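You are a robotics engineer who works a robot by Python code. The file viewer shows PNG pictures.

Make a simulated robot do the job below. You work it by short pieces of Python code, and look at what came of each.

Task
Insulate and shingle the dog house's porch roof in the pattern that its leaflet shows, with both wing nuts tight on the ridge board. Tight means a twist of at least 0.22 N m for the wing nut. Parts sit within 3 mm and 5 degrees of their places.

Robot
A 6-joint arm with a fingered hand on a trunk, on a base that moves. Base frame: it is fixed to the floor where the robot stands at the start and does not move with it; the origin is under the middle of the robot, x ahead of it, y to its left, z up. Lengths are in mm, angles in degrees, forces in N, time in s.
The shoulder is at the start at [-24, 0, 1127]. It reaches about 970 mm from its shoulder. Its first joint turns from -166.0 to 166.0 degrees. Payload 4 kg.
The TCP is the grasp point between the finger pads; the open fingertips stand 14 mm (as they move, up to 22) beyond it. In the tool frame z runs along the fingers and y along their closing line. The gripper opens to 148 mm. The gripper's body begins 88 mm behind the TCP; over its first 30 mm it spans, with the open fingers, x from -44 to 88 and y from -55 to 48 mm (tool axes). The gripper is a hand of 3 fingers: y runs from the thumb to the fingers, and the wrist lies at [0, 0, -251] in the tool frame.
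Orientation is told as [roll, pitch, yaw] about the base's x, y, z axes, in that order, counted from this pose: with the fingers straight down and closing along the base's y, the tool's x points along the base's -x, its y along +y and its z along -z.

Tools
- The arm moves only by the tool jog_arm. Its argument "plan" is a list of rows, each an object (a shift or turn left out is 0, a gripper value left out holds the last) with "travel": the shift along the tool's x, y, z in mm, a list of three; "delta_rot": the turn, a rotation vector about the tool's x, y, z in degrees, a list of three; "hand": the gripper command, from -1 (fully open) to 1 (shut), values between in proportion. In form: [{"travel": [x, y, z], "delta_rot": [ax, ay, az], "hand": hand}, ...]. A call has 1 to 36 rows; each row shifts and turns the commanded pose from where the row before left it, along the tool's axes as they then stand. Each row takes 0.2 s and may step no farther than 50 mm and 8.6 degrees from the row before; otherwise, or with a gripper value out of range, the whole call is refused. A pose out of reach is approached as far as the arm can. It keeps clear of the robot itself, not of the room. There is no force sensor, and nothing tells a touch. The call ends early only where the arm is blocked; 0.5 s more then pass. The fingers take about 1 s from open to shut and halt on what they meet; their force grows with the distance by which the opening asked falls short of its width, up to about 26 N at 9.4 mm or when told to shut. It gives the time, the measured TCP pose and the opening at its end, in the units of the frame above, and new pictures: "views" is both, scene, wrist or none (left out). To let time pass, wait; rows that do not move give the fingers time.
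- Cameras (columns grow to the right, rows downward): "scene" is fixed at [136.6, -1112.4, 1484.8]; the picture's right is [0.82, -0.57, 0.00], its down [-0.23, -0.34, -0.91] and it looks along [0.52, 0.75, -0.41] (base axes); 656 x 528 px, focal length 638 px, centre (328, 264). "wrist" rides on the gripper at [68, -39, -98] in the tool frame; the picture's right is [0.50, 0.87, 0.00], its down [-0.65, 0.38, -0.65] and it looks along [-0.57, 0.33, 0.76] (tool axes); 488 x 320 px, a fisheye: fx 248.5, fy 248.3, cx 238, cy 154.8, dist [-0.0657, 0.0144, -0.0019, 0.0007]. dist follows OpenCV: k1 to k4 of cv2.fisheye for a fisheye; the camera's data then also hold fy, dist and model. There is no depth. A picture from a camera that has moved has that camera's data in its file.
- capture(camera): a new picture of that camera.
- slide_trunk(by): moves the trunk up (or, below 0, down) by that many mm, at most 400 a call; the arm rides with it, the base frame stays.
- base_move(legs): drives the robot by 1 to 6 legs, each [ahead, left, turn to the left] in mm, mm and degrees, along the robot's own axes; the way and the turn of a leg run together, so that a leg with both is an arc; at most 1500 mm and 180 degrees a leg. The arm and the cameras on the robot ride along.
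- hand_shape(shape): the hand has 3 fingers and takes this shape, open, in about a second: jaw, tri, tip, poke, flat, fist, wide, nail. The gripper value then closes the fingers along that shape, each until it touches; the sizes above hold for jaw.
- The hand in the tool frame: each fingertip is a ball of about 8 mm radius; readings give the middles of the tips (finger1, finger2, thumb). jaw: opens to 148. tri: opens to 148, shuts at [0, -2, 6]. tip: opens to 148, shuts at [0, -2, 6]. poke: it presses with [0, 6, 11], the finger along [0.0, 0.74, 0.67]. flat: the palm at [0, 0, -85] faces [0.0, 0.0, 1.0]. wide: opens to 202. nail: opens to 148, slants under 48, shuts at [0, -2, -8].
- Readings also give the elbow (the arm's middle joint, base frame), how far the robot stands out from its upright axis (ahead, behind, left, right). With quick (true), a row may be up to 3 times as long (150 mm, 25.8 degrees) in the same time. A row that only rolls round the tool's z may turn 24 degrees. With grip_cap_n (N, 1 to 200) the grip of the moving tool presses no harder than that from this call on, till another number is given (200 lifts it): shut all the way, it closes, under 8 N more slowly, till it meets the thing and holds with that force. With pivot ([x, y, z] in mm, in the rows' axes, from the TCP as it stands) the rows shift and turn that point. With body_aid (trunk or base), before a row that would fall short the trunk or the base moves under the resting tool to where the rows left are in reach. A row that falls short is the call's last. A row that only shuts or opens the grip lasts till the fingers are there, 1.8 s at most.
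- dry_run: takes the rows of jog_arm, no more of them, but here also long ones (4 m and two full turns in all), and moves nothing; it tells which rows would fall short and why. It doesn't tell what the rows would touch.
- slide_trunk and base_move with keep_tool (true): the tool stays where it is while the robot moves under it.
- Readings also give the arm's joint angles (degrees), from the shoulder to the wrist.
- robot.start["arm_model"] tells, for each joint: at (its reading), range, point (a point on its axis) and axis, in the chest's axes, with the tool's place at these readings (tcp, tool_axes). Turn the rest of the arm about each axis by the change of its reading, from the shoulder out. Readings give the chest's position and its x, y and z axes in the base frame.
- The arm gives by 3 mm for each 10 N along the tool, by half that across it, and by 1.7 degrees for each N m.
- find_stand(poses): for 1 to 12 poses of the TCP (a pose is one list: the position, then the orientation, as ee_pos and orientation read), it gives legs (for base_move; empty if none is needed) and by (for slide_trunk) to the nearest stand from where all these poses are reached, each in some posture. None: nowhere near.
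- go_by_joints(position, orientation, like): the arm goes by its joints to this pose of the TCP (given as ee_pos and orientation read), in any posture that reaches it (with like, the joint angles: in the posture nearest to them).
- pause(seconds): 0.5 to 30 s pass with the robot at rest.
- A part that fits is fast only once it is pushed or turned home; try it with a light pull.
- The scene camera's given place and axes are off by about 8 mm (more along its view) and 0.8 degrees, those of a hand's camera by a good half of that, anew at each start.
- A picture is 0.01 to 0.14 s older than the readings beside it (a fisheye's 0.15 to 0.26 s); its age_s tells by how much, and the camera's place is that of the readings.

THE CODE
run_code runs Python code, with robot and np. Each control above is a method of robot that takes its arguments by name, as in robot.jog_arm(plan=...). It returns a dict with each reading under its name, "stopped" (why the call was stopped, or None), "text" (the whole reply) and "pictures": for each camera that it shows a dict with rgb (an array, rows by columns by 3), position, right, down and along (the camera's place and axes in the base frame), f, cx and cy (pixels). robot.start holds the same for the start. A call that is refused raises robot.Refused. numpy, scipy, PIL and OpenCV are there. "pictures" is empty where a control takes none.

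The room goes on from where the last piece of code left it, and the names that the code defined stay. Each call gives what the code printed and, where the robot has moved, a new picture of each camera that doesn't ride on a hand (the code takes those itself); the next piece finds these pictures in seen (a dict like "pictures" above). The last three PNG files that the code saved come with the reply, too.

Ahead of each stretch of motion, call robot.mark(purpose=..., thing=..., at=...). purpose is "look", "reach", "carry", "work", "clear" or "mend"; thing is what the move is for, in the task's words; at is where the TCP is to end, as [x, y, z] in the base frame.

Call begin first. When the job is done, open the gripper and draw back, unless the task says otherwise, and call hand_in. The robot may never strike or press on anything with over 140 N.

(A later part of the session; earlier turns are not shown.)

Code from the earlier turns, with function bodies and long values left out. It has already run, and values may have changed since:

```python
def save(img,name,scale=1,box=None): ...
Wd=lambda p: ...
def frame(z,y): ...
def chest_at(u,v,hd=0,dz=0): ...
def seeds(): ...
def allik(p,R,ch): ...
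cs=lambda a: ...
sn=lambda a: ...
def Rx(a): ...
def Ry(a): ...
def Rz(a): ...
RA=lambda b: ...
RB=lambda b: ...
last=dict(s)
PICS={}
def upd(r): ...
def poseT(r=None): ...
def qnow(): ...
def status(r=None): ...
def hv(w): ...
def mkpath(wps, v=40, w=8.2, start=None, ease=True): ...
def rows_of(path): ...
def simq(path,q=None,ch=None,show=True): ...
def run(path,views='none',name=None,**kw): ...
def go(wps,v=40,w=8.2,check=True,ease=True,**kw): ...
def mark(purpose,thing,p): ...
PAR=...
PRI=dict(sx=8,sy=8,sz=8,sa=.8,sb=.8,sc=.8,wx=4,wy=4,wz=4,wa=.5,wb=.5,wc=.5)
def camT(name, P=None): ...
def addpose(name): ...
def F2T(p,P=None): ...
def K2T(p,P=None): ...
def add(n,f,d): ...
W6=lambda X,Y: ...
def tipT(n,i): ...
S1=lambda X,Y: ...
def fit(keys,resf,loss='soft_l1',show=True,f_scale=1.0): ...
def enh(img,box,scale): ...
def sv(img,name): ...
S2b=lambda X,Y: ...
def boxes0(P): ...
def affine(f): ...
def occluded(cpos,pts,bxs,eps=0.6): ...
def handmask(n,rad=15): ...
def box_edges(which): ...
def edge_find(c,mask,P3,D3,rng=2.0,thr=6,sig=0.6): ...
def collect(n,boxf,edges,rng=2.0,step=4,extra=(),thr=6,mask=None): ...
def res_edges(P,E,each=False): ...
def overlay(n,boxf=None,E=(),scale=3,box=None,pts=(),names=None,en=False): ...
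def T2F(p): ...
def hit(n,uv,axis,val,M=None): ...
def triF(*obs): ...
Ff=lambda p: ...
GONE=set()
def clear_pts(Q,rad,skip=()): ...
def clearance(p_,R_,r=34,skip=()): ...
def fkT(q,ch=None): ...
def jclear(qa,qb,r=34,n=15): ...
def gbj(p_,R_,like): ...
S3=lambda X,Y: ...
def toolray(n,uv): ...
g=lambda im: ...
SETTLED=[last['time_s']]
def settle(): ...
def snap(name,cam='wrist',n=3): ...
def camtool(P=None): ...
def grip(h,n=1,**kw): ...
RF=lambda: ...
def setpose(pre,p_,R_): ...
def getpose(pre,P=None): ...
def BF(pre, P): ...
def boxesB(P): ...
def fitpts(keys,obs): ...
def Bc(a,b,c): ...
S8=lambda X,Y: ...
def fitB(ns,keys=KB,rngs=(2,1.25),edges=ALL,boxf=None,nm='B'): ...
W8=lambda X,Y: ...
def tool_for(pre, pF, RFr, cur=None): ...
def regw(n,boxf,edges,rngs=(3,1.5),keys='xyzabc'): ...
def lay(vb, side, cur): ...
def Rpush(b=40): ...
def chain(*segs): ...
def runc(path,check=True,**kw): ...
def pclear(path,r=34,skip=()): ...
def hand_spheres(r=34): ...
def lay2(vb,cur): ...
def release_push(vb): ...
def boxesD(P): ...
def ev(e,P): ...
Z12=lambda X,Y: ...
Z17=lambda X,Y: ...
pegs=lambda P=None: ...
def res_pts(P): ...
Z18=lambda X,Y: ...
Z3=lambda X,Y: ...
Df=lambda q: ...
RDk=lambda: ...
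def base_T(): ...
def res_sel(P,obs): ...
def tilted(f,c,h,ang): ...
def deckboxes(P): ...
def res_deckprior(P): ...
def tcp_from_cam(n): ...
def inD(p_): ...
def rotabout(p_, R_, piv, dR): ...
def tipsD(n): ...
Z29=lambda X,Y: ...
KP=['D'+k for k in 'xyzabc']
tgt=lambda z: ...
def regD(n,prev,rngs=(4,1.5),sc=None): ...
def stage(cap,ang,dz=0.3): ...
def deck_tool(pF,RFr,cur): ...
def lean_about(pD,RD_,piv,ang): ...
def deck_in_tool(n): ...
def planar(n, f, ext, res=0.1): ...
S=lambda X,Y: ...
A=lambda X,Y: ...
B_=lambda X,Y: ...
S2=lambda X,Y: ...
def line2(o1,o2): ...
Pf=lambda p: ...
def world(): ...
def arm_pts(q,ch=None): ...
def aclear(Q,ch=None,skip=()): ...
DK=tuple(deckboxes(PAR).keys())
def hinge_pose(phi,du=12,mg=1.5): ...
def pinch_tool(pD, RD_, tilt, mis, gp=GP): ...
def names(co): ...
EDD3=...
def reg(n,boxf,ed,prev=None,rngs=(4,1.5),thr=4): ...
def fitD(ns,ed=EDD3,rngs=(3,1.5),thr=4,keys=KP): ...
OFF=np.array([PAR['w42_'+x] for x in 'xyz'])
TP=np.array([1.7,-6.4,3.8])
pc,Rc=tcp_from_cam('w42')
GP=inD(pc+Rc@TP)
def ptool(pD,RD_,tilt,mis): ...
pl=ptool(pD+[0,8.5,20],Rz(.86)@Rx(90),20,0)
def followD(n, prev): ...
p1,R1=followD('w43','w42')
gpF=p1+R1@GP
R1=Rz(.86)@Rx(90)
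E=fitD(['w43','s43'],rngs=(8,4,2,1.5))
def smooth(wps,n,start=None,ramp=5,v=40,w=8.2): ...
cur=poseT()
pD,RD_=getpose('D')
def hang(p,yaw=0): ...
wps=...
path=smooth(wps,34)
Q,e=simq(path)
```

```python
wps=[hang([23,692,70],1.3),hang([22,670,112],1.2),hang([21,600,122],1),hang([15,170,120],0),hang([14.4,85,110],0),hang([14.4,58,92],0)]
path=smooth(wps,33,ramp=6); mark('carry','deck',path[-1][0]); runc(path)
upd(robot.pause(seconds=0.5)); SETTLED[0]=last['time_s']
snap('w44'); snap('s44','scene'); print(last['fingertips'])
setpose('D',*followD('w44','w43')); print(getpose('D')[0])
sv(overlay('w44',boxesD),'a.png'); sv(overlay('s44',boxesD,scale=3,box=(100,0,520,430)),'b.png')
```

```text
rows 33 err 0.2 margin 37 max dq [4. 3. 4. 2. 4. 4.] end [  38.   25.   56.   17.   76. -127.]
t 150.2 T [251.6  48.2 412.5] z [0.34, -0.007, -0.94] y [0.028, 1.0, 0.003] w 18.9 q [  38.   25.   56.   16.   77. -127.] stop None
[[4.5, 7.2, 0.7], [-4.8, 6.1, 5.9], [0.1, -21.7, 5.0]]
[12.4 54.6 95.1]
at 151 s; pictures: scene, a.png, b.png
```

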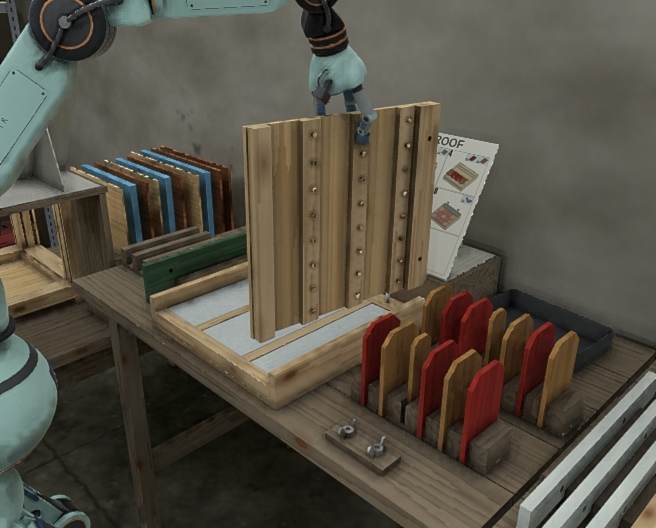

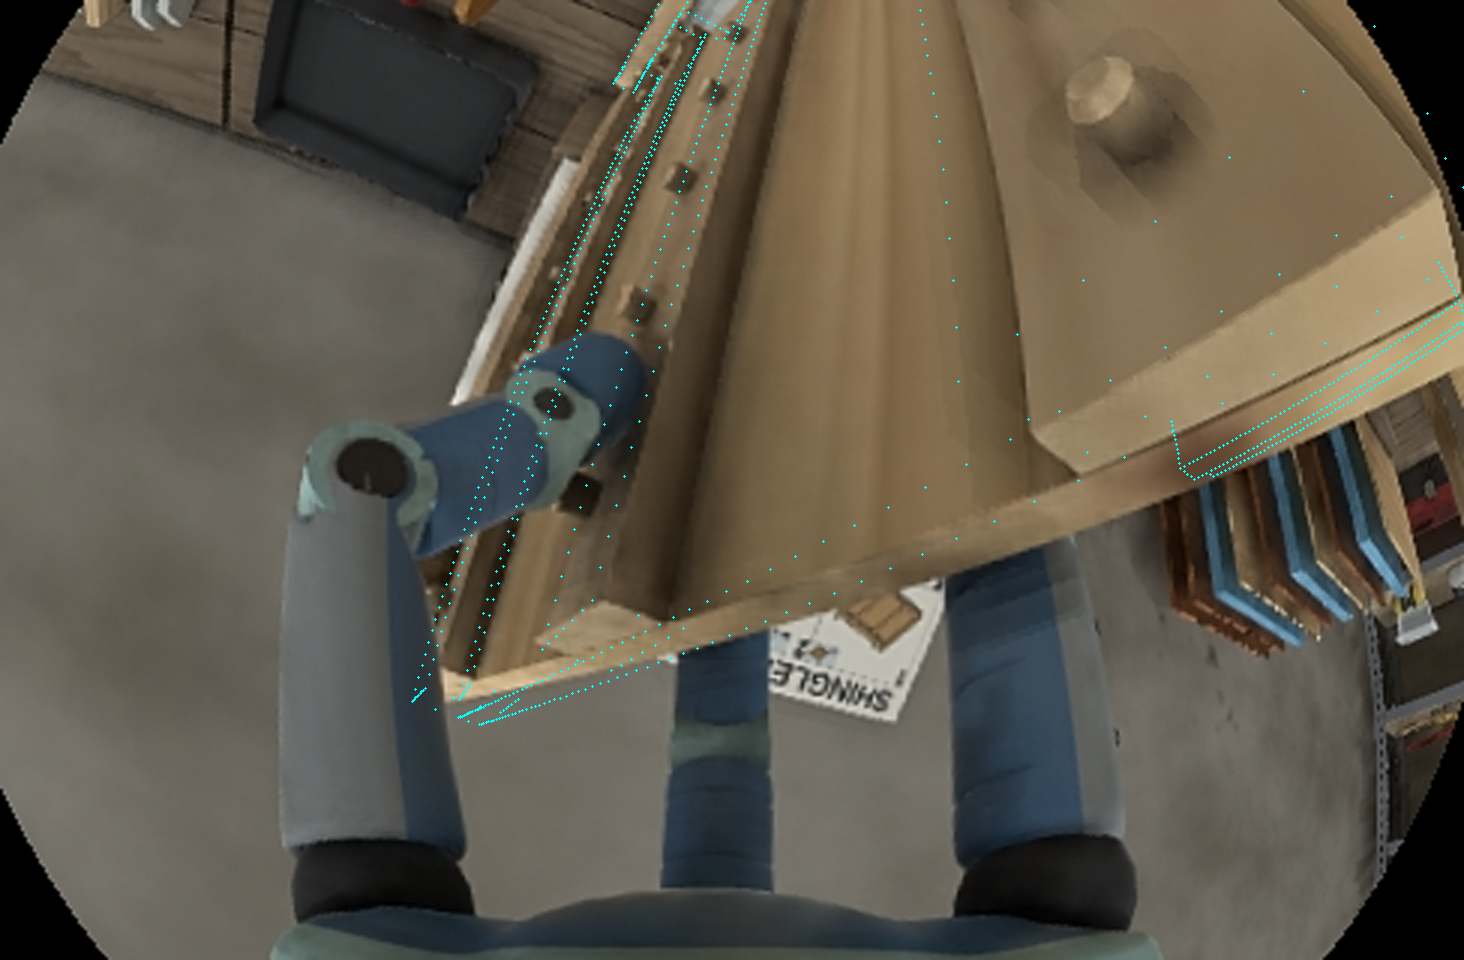

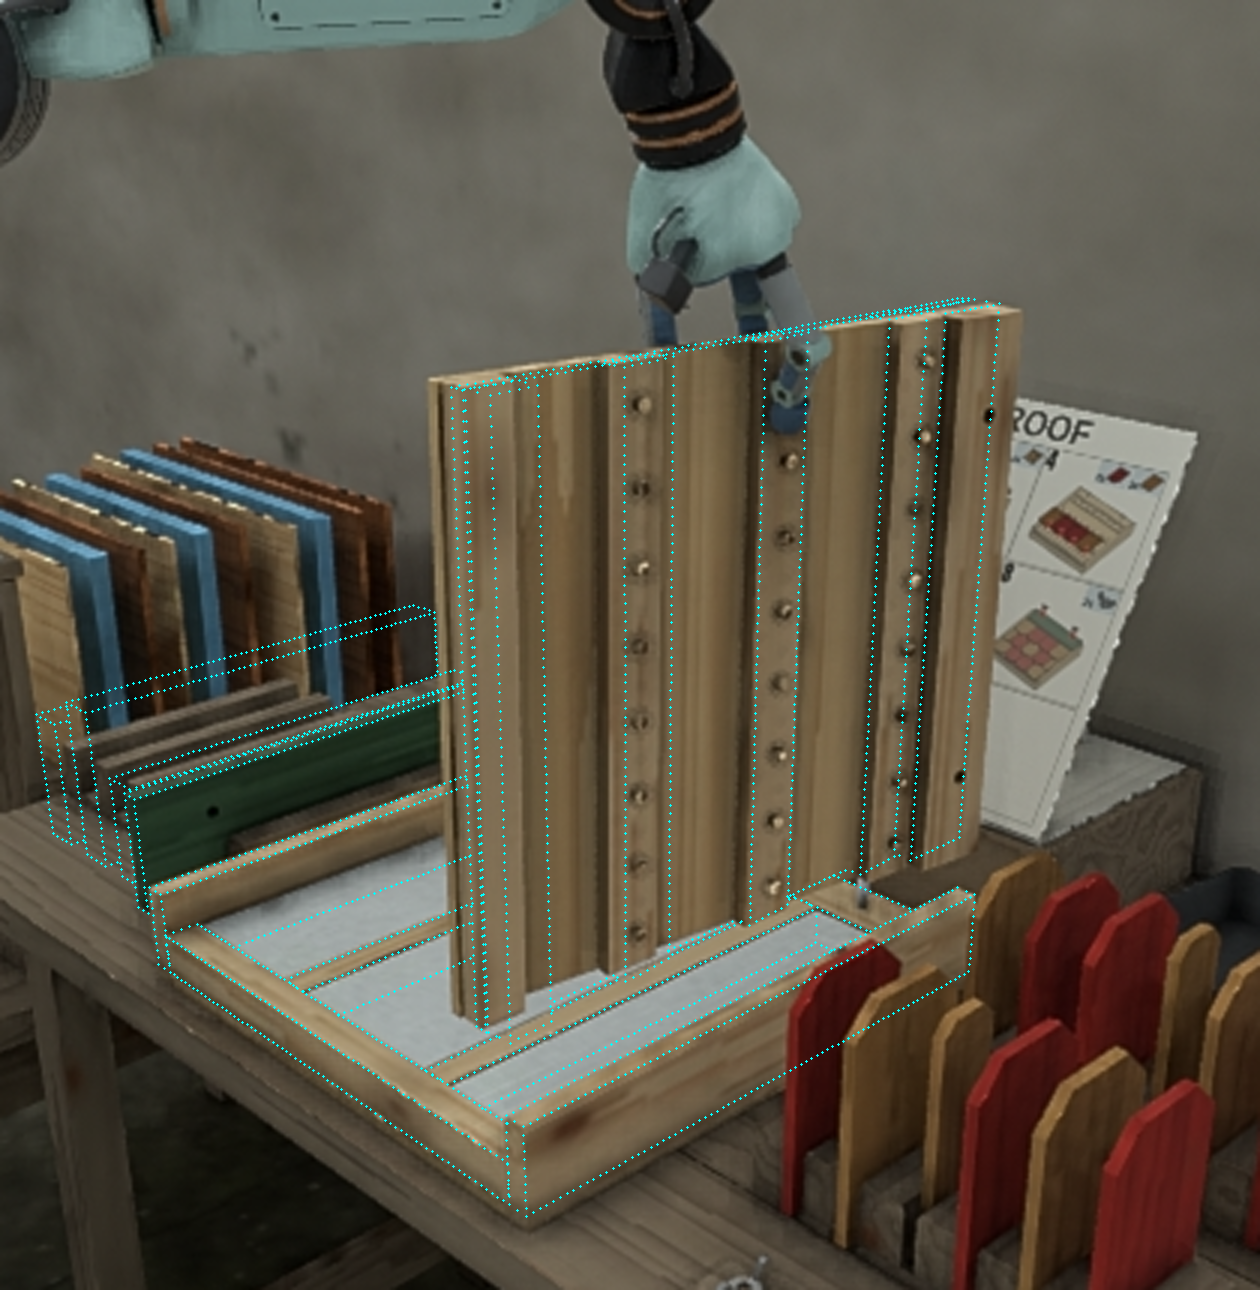

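```python
GONE_=GONE; print(GONE)
def boxesD(P):
    b=boxes0(P)
    for k in('ins1','ins2','ins3'): b.pop(k,None)
    b.update(deckboxes(P)); return b
pD,RD_=getpose('D'); g=pD+RD_@GP; Rn=Rz(-5)@RD_; setpose('D',g-Rn@GP,Rn)
E=fitD(['w44','s44'],rngs=(10,6,3,2,1.5)); sv(overlay('w44',boxesD,E),'a.png'); print(tipsD('w44'))
sv(overlay('s44',boxesD,E,scale=3,box=(100,0,520,430)),'b.png')
print([T2F(Df(q)).round(1) for q in[(0,0,0),(400,0,0),(400,0,28.5)]])
```

```text
{'ins2', 'ins1', 'ins3'}
Dx=14.20±0.21 Dy=79.65±0.28 Dz=95.55±0.09 Da=89.95±0.04 Db=0.76±0.03 Dc=-6.52±0.03
n 871 rms 0.44
[array([206.9, 323.9,  -5.4]), array([217.4, 322.2,  -5.4]), array([215.5, 321.4,  22.8])]
[array([14.2, 79.6, 95.6]), array([411.6,  34.2,  90.2]), array([408.3,   5.9,  90.2])]
at 151 s; pictures: a.png, b.png
```

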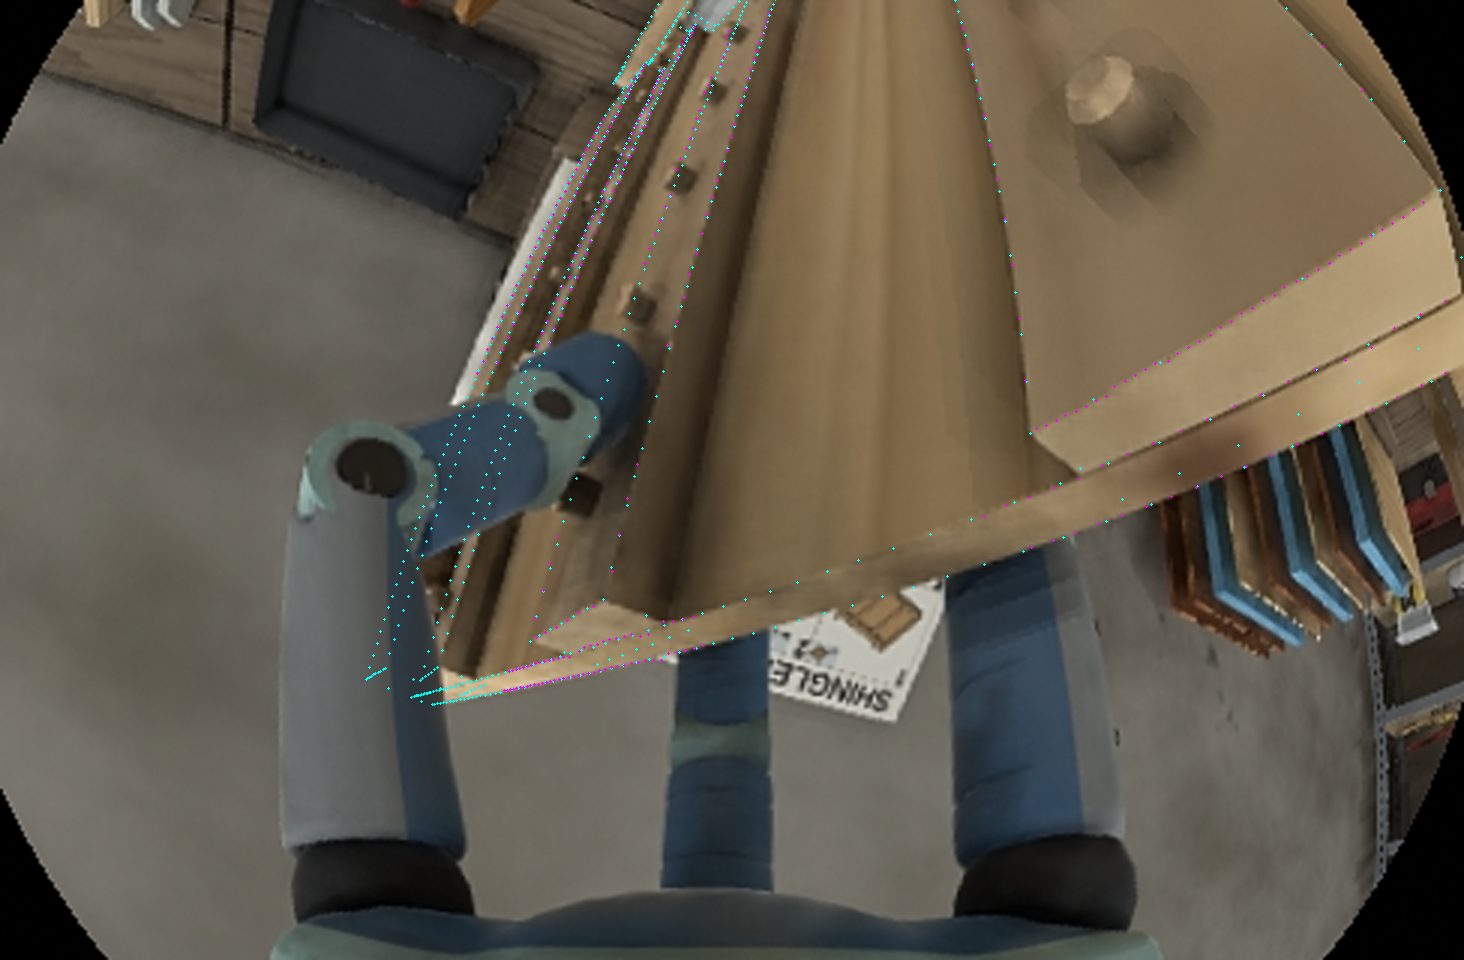

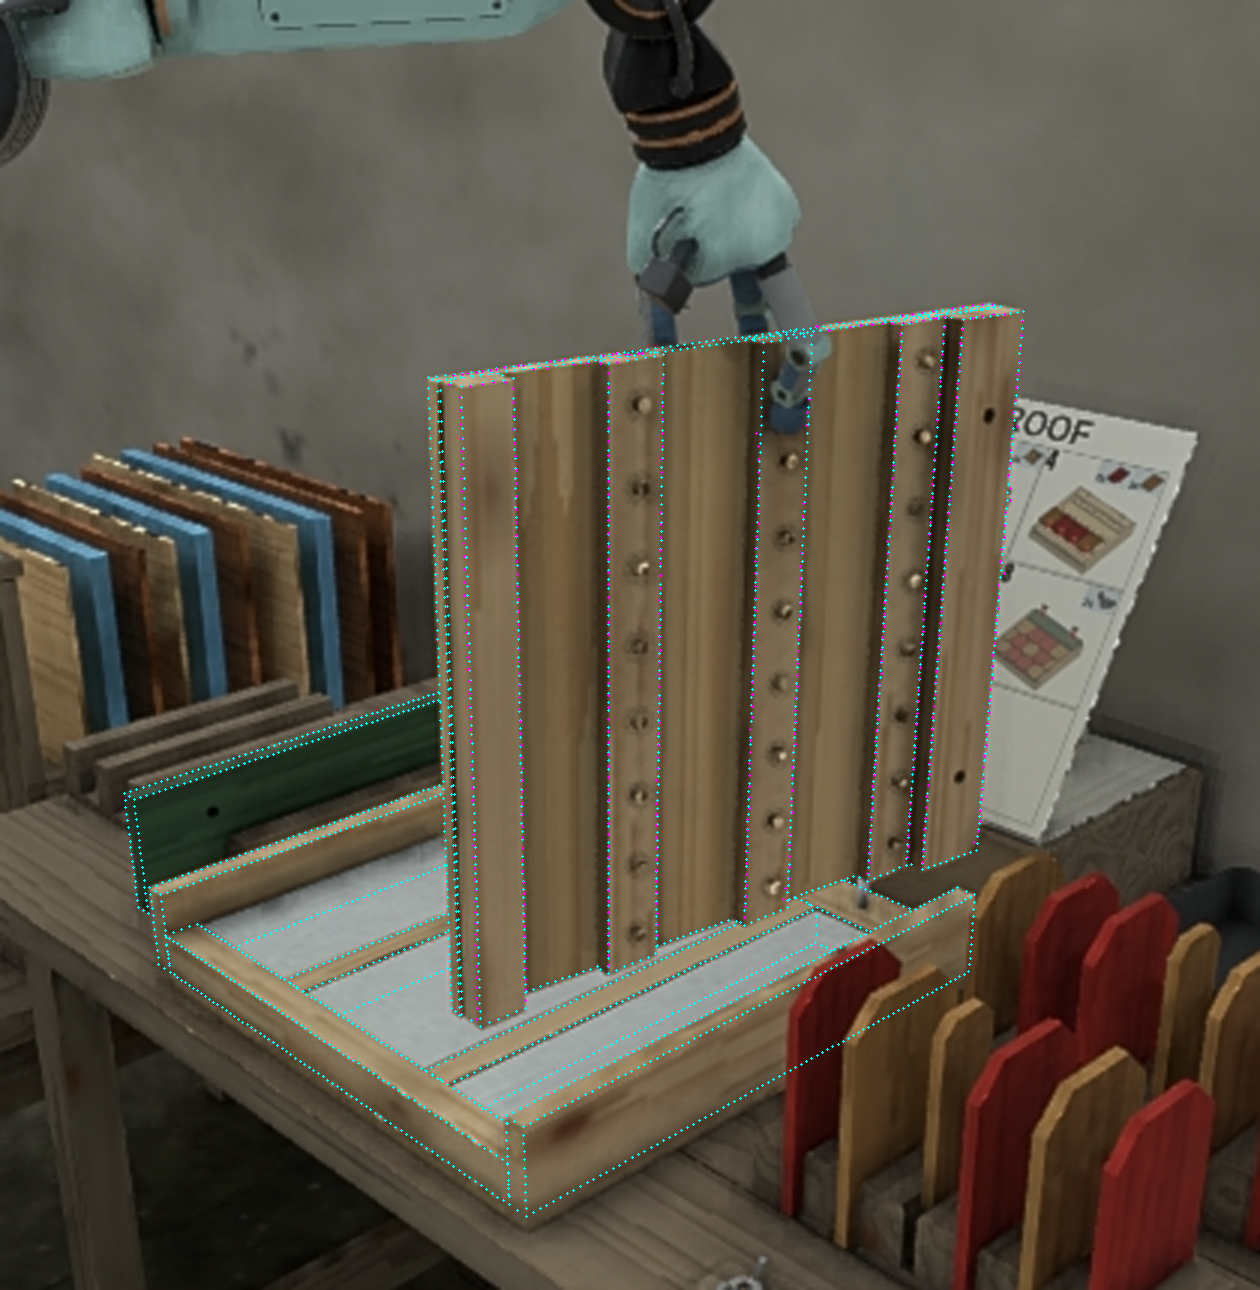

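```python
cur=poseT(); pD,RD_=getpose('D')
wps=[hang([12.5,62,86],-1.5),hang([12.5,56,70],0)]
path=smooth(wps,9,ramp=4); mark('carry','deck',path[-1][0]); runc(path)
upd(robot.pause(seconds=0.5)); SETTLED[0]=last['time_s']
def lookD(n,prev,rngs=(8,4,2,1.5),init=None):
    snap('w'+n); snap('s'+n,'scene'); print(last['fingertips'])
    setpose('D',*followD('w'+n,'w'+prev))
    if init is not None: setpose('D',*init)
    E=fitD(['w'+n,'s'+n],rngs=rngs); sv(overlay('w'+n,boxesD,E),'a.png'); print(tipsD('w'+n))
    sv(overlay('s'+n,boxesD,E,scale=3,box=(100,0,520,430)),'b.png')
    print([T2F(Df(q)).round(1) for q in[(0,0,0),(0,0,25.7),(400,0,0),(400,0,28.5),(0,362.2,0),(400,362.2,0)]])
lookD('45','44')
```

```text
rows 9 err 0.1 margin 37 max dq [0. 0. 1. 1. 1. 2.] end [  38.   26.   59.   19.   75. -135.]
t 152.6 T [252.3  48.  387.4] z [0.344, 0.032, -0.938] y [-0.089, 0.996, 0.002] w 18.7 q [  38.   25.   60.   19.   75. -135.] stop None
[[4.5, 7.2, 0.7], [-4.8, 6.1, 5.9], [0.1, -21.7, 5.0]]
Dx=16.12±0.30 Dy=58.93±0.38 Dz=70.25±0.15 Da=90.11±0.04 Db=0.28±0.04 Dc=0.09±0.04
n 839 rms 0.61
[array([206.1, 324.2,  -5. ]), array([216.7, 322.5,  -5. ]), array([214.7, 321.7,  23.2])]
[array([16.1, 58.9, 70.2]), array([16.2, 33.2, 70.2]), array([416.1,  59.6,  68.3]), array([416.2,  31.1,  68.2]), array([ 17.9,  58.3, 432.4]), array([417.9,  58.9, 430.5])]
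at 153 s; pictures: scene, a.png, b.png
```

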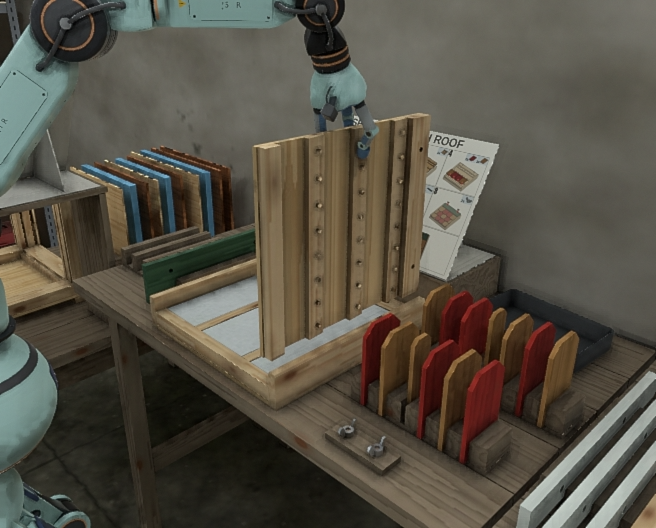

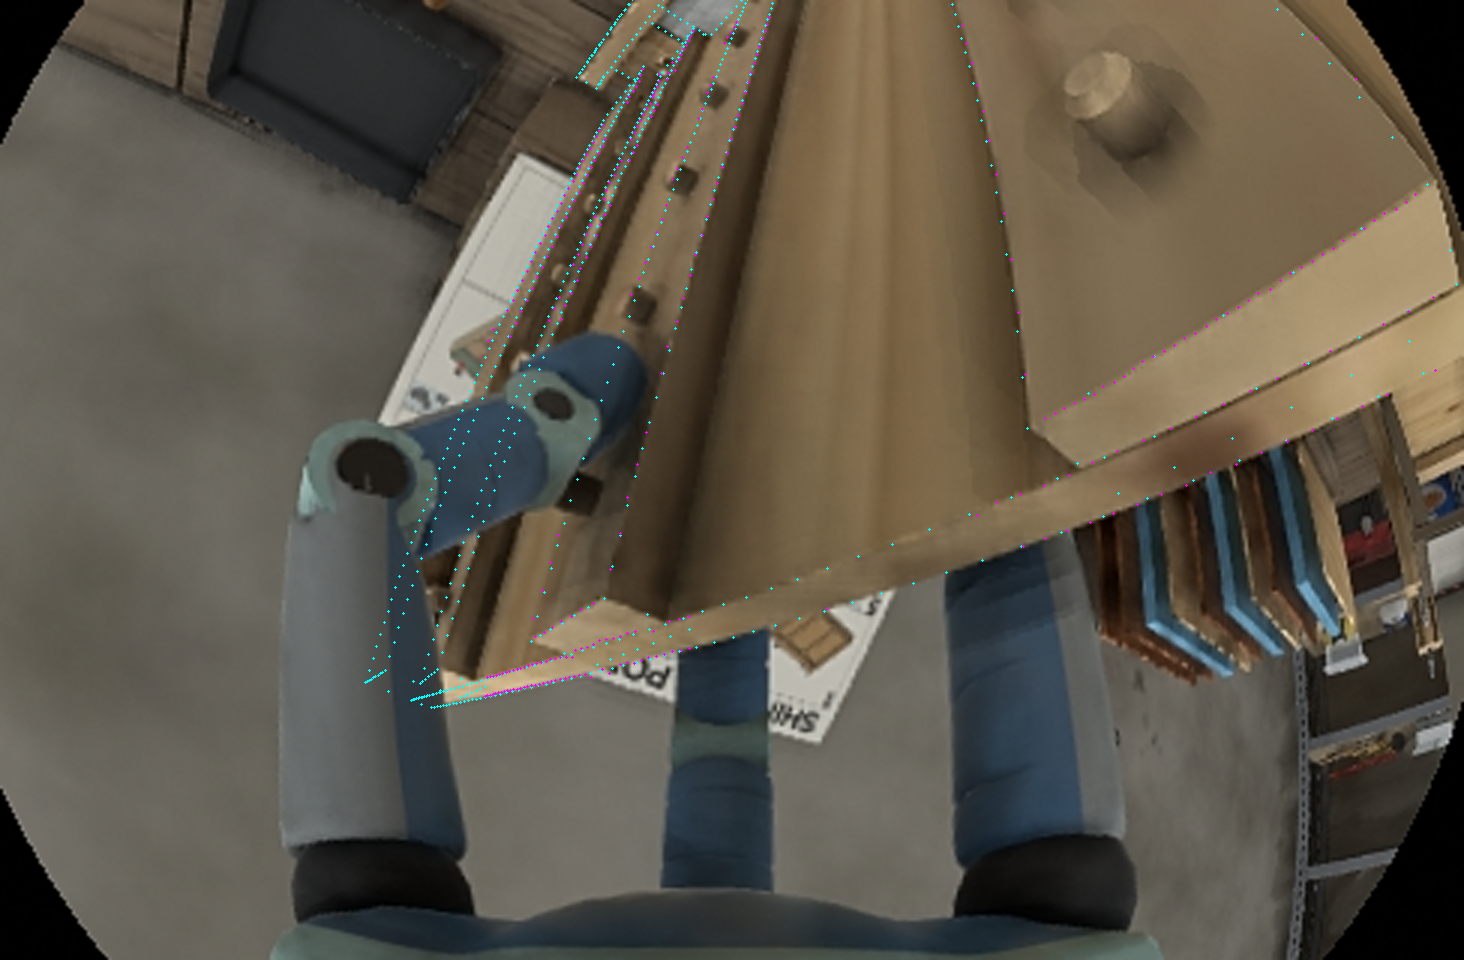

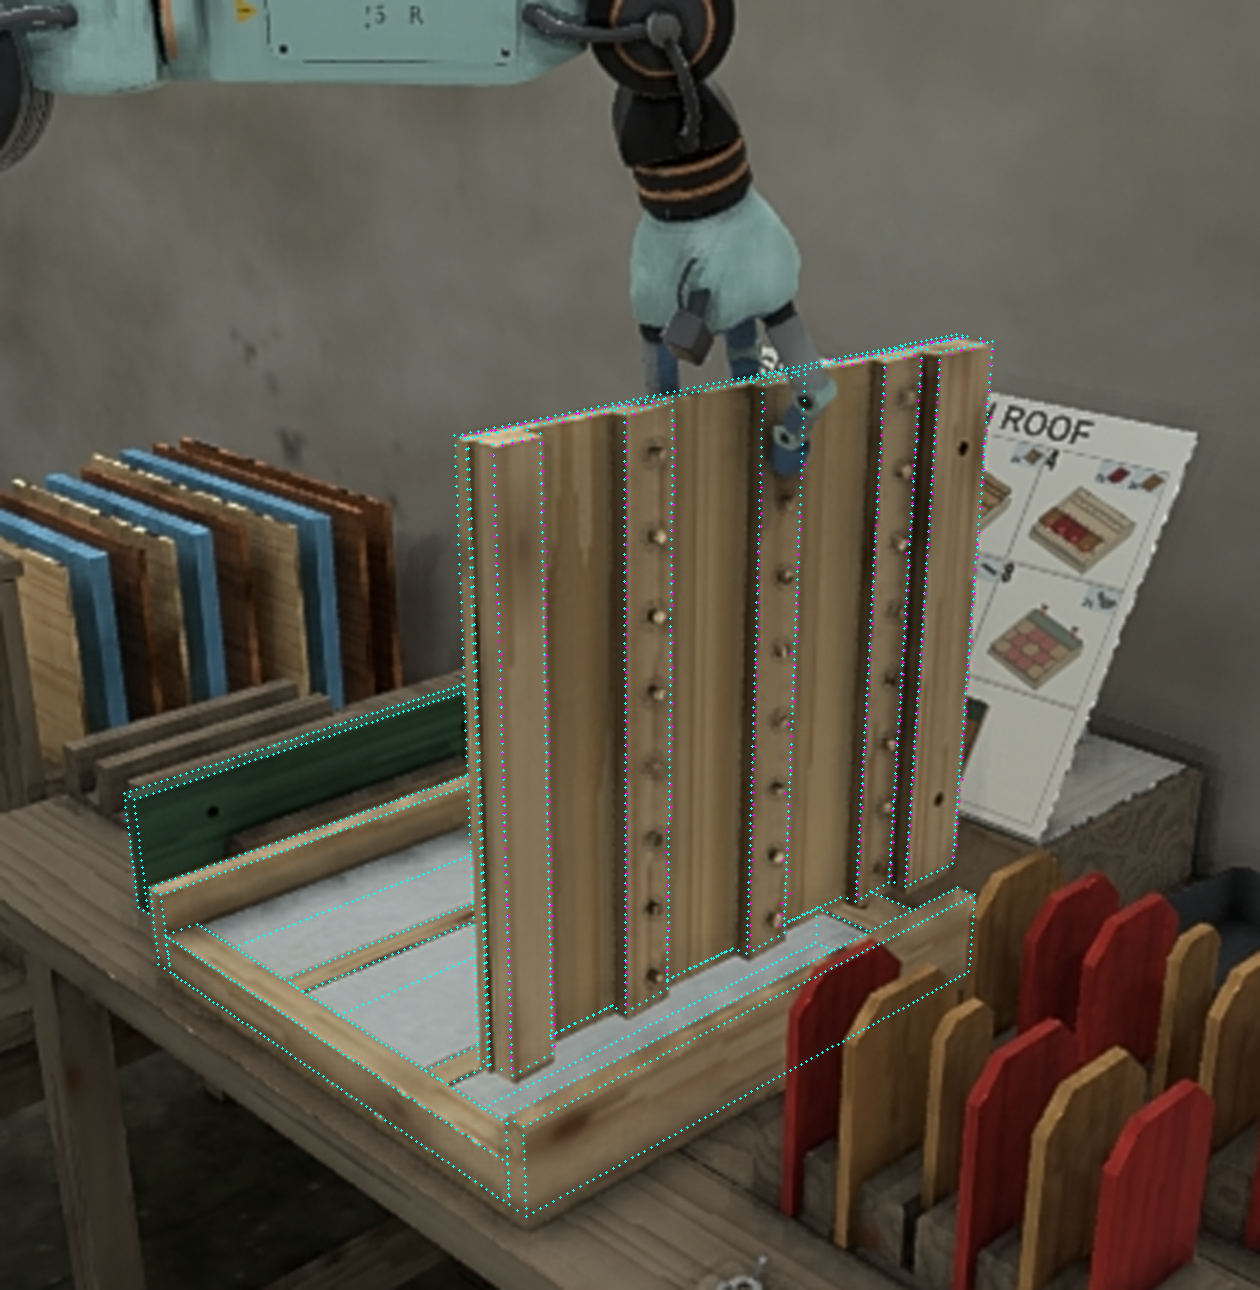

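```python
for x in 'xyz': PRI['w45_'+x]=3
for x in 'abc': PRI['w45_'+x]=.4
for rng in(3,1.5):
    E=collect('w45',deckboxes,EDD3,rng,thr=4)+collect('s45',deckboxes,dict(EDD3,sheet='u11 v00 v01 u00',eave='v01 v11 u11 u01'),rng,thr=4)+collect('w45',boxesD,{'sideR':'u01 u11 v11'},rng,thr=4)
    fit(KP+['w45_'+x for x in 'xyzabc'],lambda P:res_edges(P,E),show=rng<2)
print([round(PAR['w45_'+x],2) for x in 'xyzabc'],[(e[0],e[2],e[6],len(d),round(float(d.mean()),2)) for e,d in zip(E,res_edges(PAR,E,True))])
print([T2F(Df(q)).round(1) for q in[(0,0,0),(0,0,25.7),(400,0,0),(400,0,28.5),(0,362.2,0),(400,362.2,0)]])
```

```text
Dx=14.05±0.41 Dy=54.92±0.49 Dz=69.16±0.24 Da=89.97±0.07 Db=0.37±0.05 Dc=0.34±0.05
[1.25, -1.15, -0.41, -0.18, -0.06, 0.26] [('w45', 'bat0', 'v01', 2, -0.08), ('w45', 'bat0', 'v11', 11, 0.08), ('w45', 'bat0', 'u11', 36, 0.18), ('w45', 'bat1', 'v01', 29, -0.07), ('w45', 'bat1', 'v11', 25, -0.79), ('w45', 'bat1', 'u11', 7, -0.06), ('w45', 'bat2', 'v01', 37, 0.11), ('w45', 'bat2', 'v11', 32, 0.16), ('w45', 'kb', 'v01', 33, 0.29), ('w45', 'kb', 'v11', 29, -0.04), ('w45', 'sheet', 'u10', 58, 0.0), ('w45', 'sheet', 'u11', 53, -0.14), ('s45', 'eave', 'v01', 48, 0.52), ('s45', 'eave', 'v11', 50, -0.29), ('s45', 'eave', 'u11', 3, 0.25), ('s45', 'eave', 'u01', 3, -1.17), ('s45', 'bat0', 'v01', 50, 0.0), ('s45', 'bat0', 'v11', 36, 0.03), ('s45', 'bat1', 'v01', 42, -0.16), ('s45', 'bat1', 'v11', 33, 0.08), ('s45', 'bat2', 'v01', 45, -0.03), ('s45', 'bat2', 'v11', 44, 0.05), ('s45', 'bat2', 'u11', 3, -0.16), ('s45', 'kb', 'v01', 44, 0.05), ('s45', 'kb', 'v11', 38, -0.13), ('s45', 'kb', 'u11', 4, 0.35), ('s45', 'sheet', 'u11', 17, 0.38), ('s45', 'sheet', 'v00', 51, -0.09), ('s45', 'sheet', 'v01', 47, 0.04), ('w45', 'sideR', 'u01', 8, -0.51), ('w45', 'sideR', 'u11', 9, 0.2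), ('w45', 'sideR', 'v11', 2, -0.13)]
[array([14.1, 54.9, 69.2]), array([14.2, 29.2, 69.2]), array([414. ,  57.3,  66.6]), array([414.2,  28.8,  66.6]), array([ 16.4,  55.1, 431.4]), array([416.4,  57.5, 428.8])]
at 153 s; pictures: none, as the robot has not moved
```

```python
def regrip(n):
    global GP,TP,OFF,RREL
    t=PICS[n]['tips']; TP=(t[2]+(t[0]+t[1])/2)/2; pc,Rc=tcp_from_cam(n); GP=inD(pc+Rc@TP); pr,Rr=PICS[n]['pose']; OFF=pc-pr; RREL=RDk().T@Rr; print(GP,TP,OFF)
def htool(pD,RD_,mis=0,dh=0):
    R_=RF()@RD_@Rx(mis)@RREL; return F2T(pD+RD_@GP)-R_@TP-OFF+[0,0,dh],R_
regrip('w45')
w1=[htool(np.array([13,49,48.]),Rx(90)),htool(np.array([12.4,45.5,33.]),Rx(90)),htool(np.array([12.4,45.2,28.5]),Rx(90),0,-1.5)]
w2=[htool(*hinge_pose(f,10,mg)[:2],m,-1.5) for f,mg,m in((85,1.5,0),(75,1.2,0),(65,1,0),(55,.5,0),(48,0,1),(40,0,3),(32,0,6),(24,0,9))]
pa_=smooth(w1,7,ramp=3); pb_=smooth(w2,22,start=pa_[-1][:2],ramp=4); path=pa_+pb_[1:]
Q,e=simq(path); print(pclear(path,skip=DK),aclear(Q,skip=DK),max(np.linalg.norm(a[0]-b[0]) for a,b in zip(path[:-1],path[1:])))
mark('carry','deck',path[-1][0]); runc(path)
lookD('46','45',init=hinge_pose(24,10,0)[:2],rngs=(10,6,3,2,1.5))
```

```text
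[213.9 322.5   8.8] [-0.  -7.5  4.2] [-0.5  0.9  0. ]
rows 29 err 0.2 margin 34 max dq [4. 3. 5. 9. 4. 9.] end [-17.  29. 111. -81.  62. -25.]
(104.7, 'sideL', 4) (158.9, 'ridge', 13) 18.975674856164048
rows 29 err 0.2 margin 34 max dq [4. 3. 5. 9. 4. 9.] end [-17.  29. 111. -81.  62. -25.]
t 159.2 T [243.  236.2 280.5] z [0.364, -0.654, -0.663] y [-0.031, 0.703, -0.711] w 68.1 q [ -4.  12. 109. -65.  49. -52.] stop stopped in row 24: the arm was blocked; the commanded pose is now the measured one
[[-6.7, 4.6, -3.3], [21.6, -8.6, -15.3], [0.2, -38.5, 10.1]]
Dx=7.90±0.44 Dy=16.51±0.23 Dz=36.60±0.63 Da=24.38±0.11 Db=-4.71±0.08 Dc=1.18±0.07
n 286 rms 0.91
[array([238.8, 302.9, 117.8]), array([209.5, 299.9, 133.6]), array([240.2, 273.9, 153. ])]
[array([ 7.9, 16.5, 36.6]), array([ 6.2,  5.9, 59.9]), array([406.5,  24.7,  69.4]), array([404.6,  12.9,  95.3]), array([-11.2, 346.1, 185.6]), array([387.4, 354.3, 218.4])]
at 160 s; pictures: scene, a.png, b.png
```

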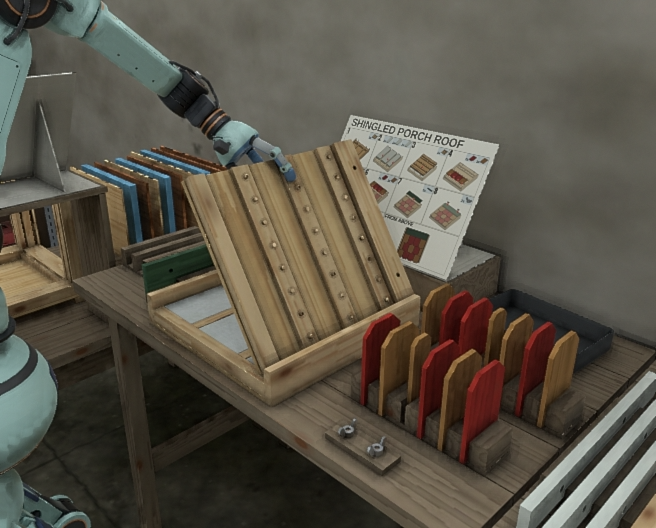

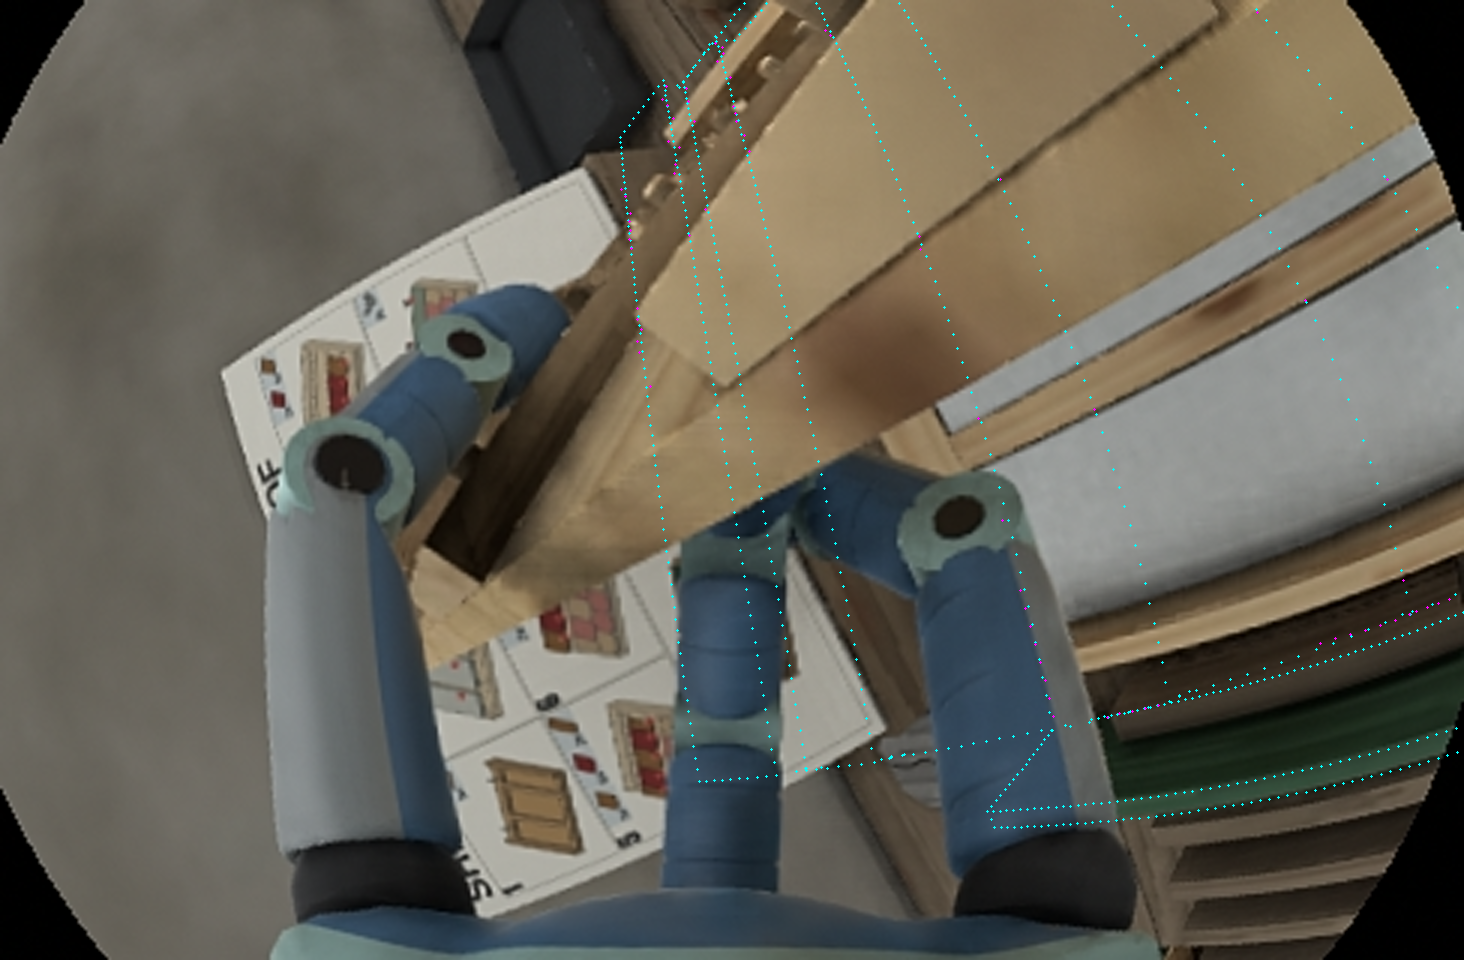

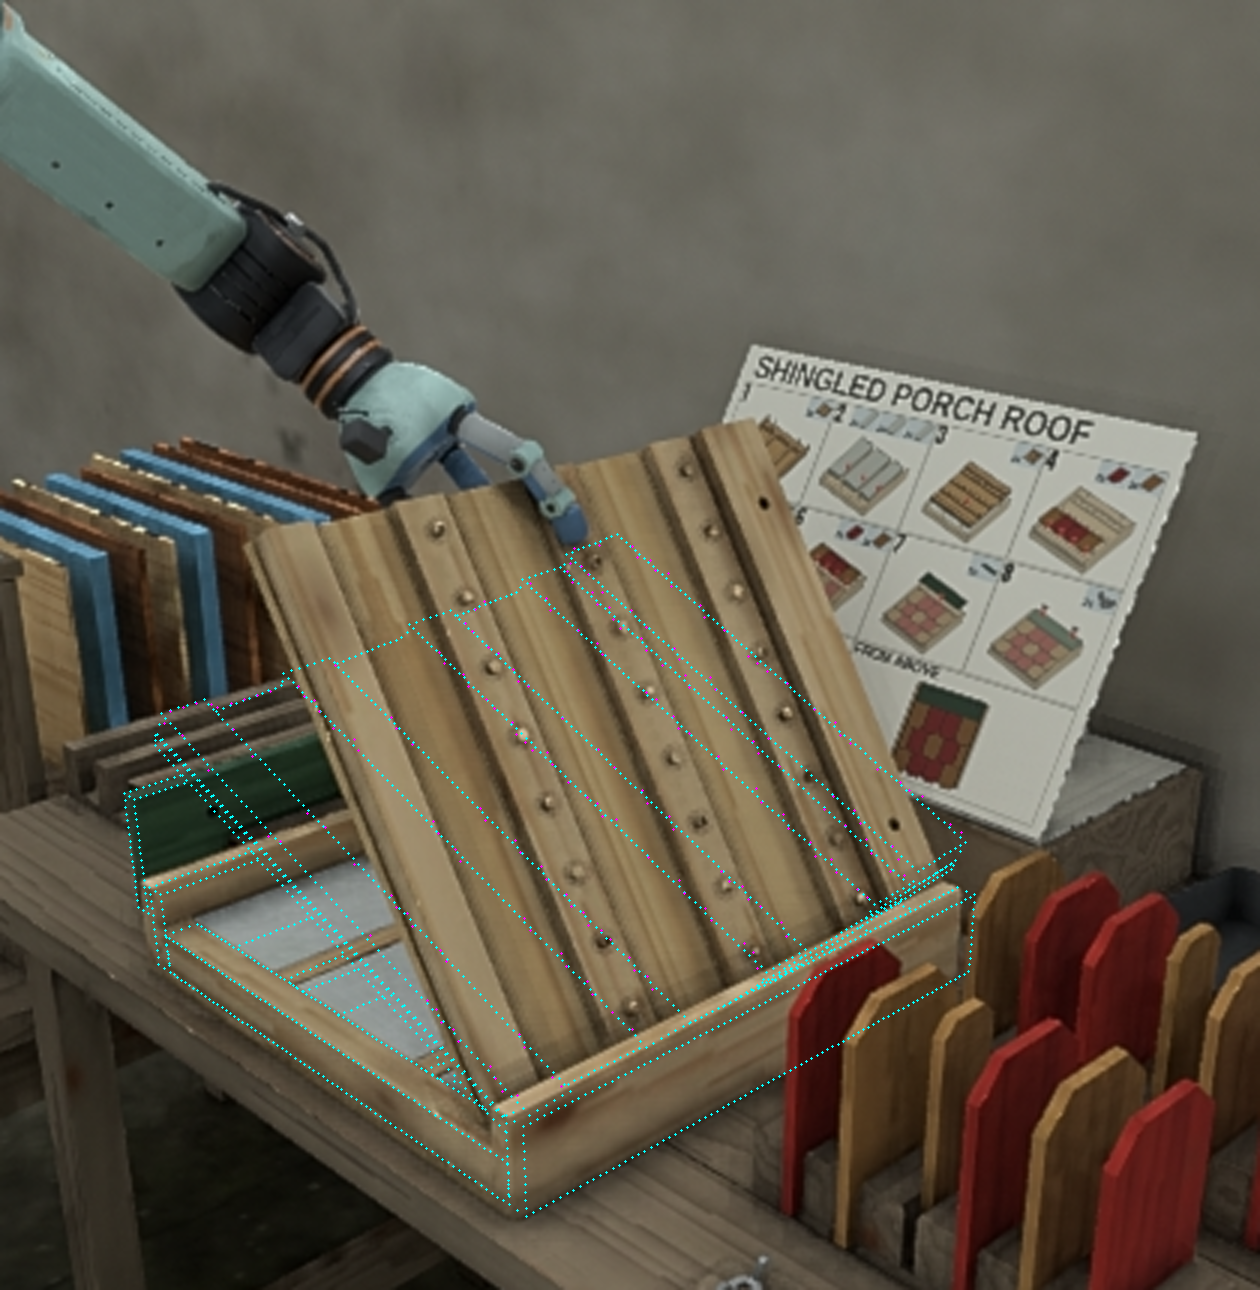

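```python
PF0={k:PAR[k] for k in('ox','oy','oz','yaw')}
_K2T=K2T if '_K2T' not in globals() else _K2T
def K2T(p,P=None): Q=dict(P or PAR); Q.update(PF0); return _K2T(p,Q)
Ff=lambda p:F2T(p,PF0)
Pf=lambda p:F2T(np.array([0,962.5,191.])+np.array(p,float)@Rx(30.8).T,PF0)
PAR['oy']+=6; PAR['ox']-=2
setpose('D',*hinge_pose(54,10,0)[:2])
sv(overlay('s46',boxesD,scale=4,box=(130,120,440,420)),'b.png'); sv(overlay('w46',boxesD),'a.png')
save(PICS['s46']['rgb'],'c.png',4,(130,120,440,420))
```

```text
at 160 s; pictures: b.png, a.png, c.png
```

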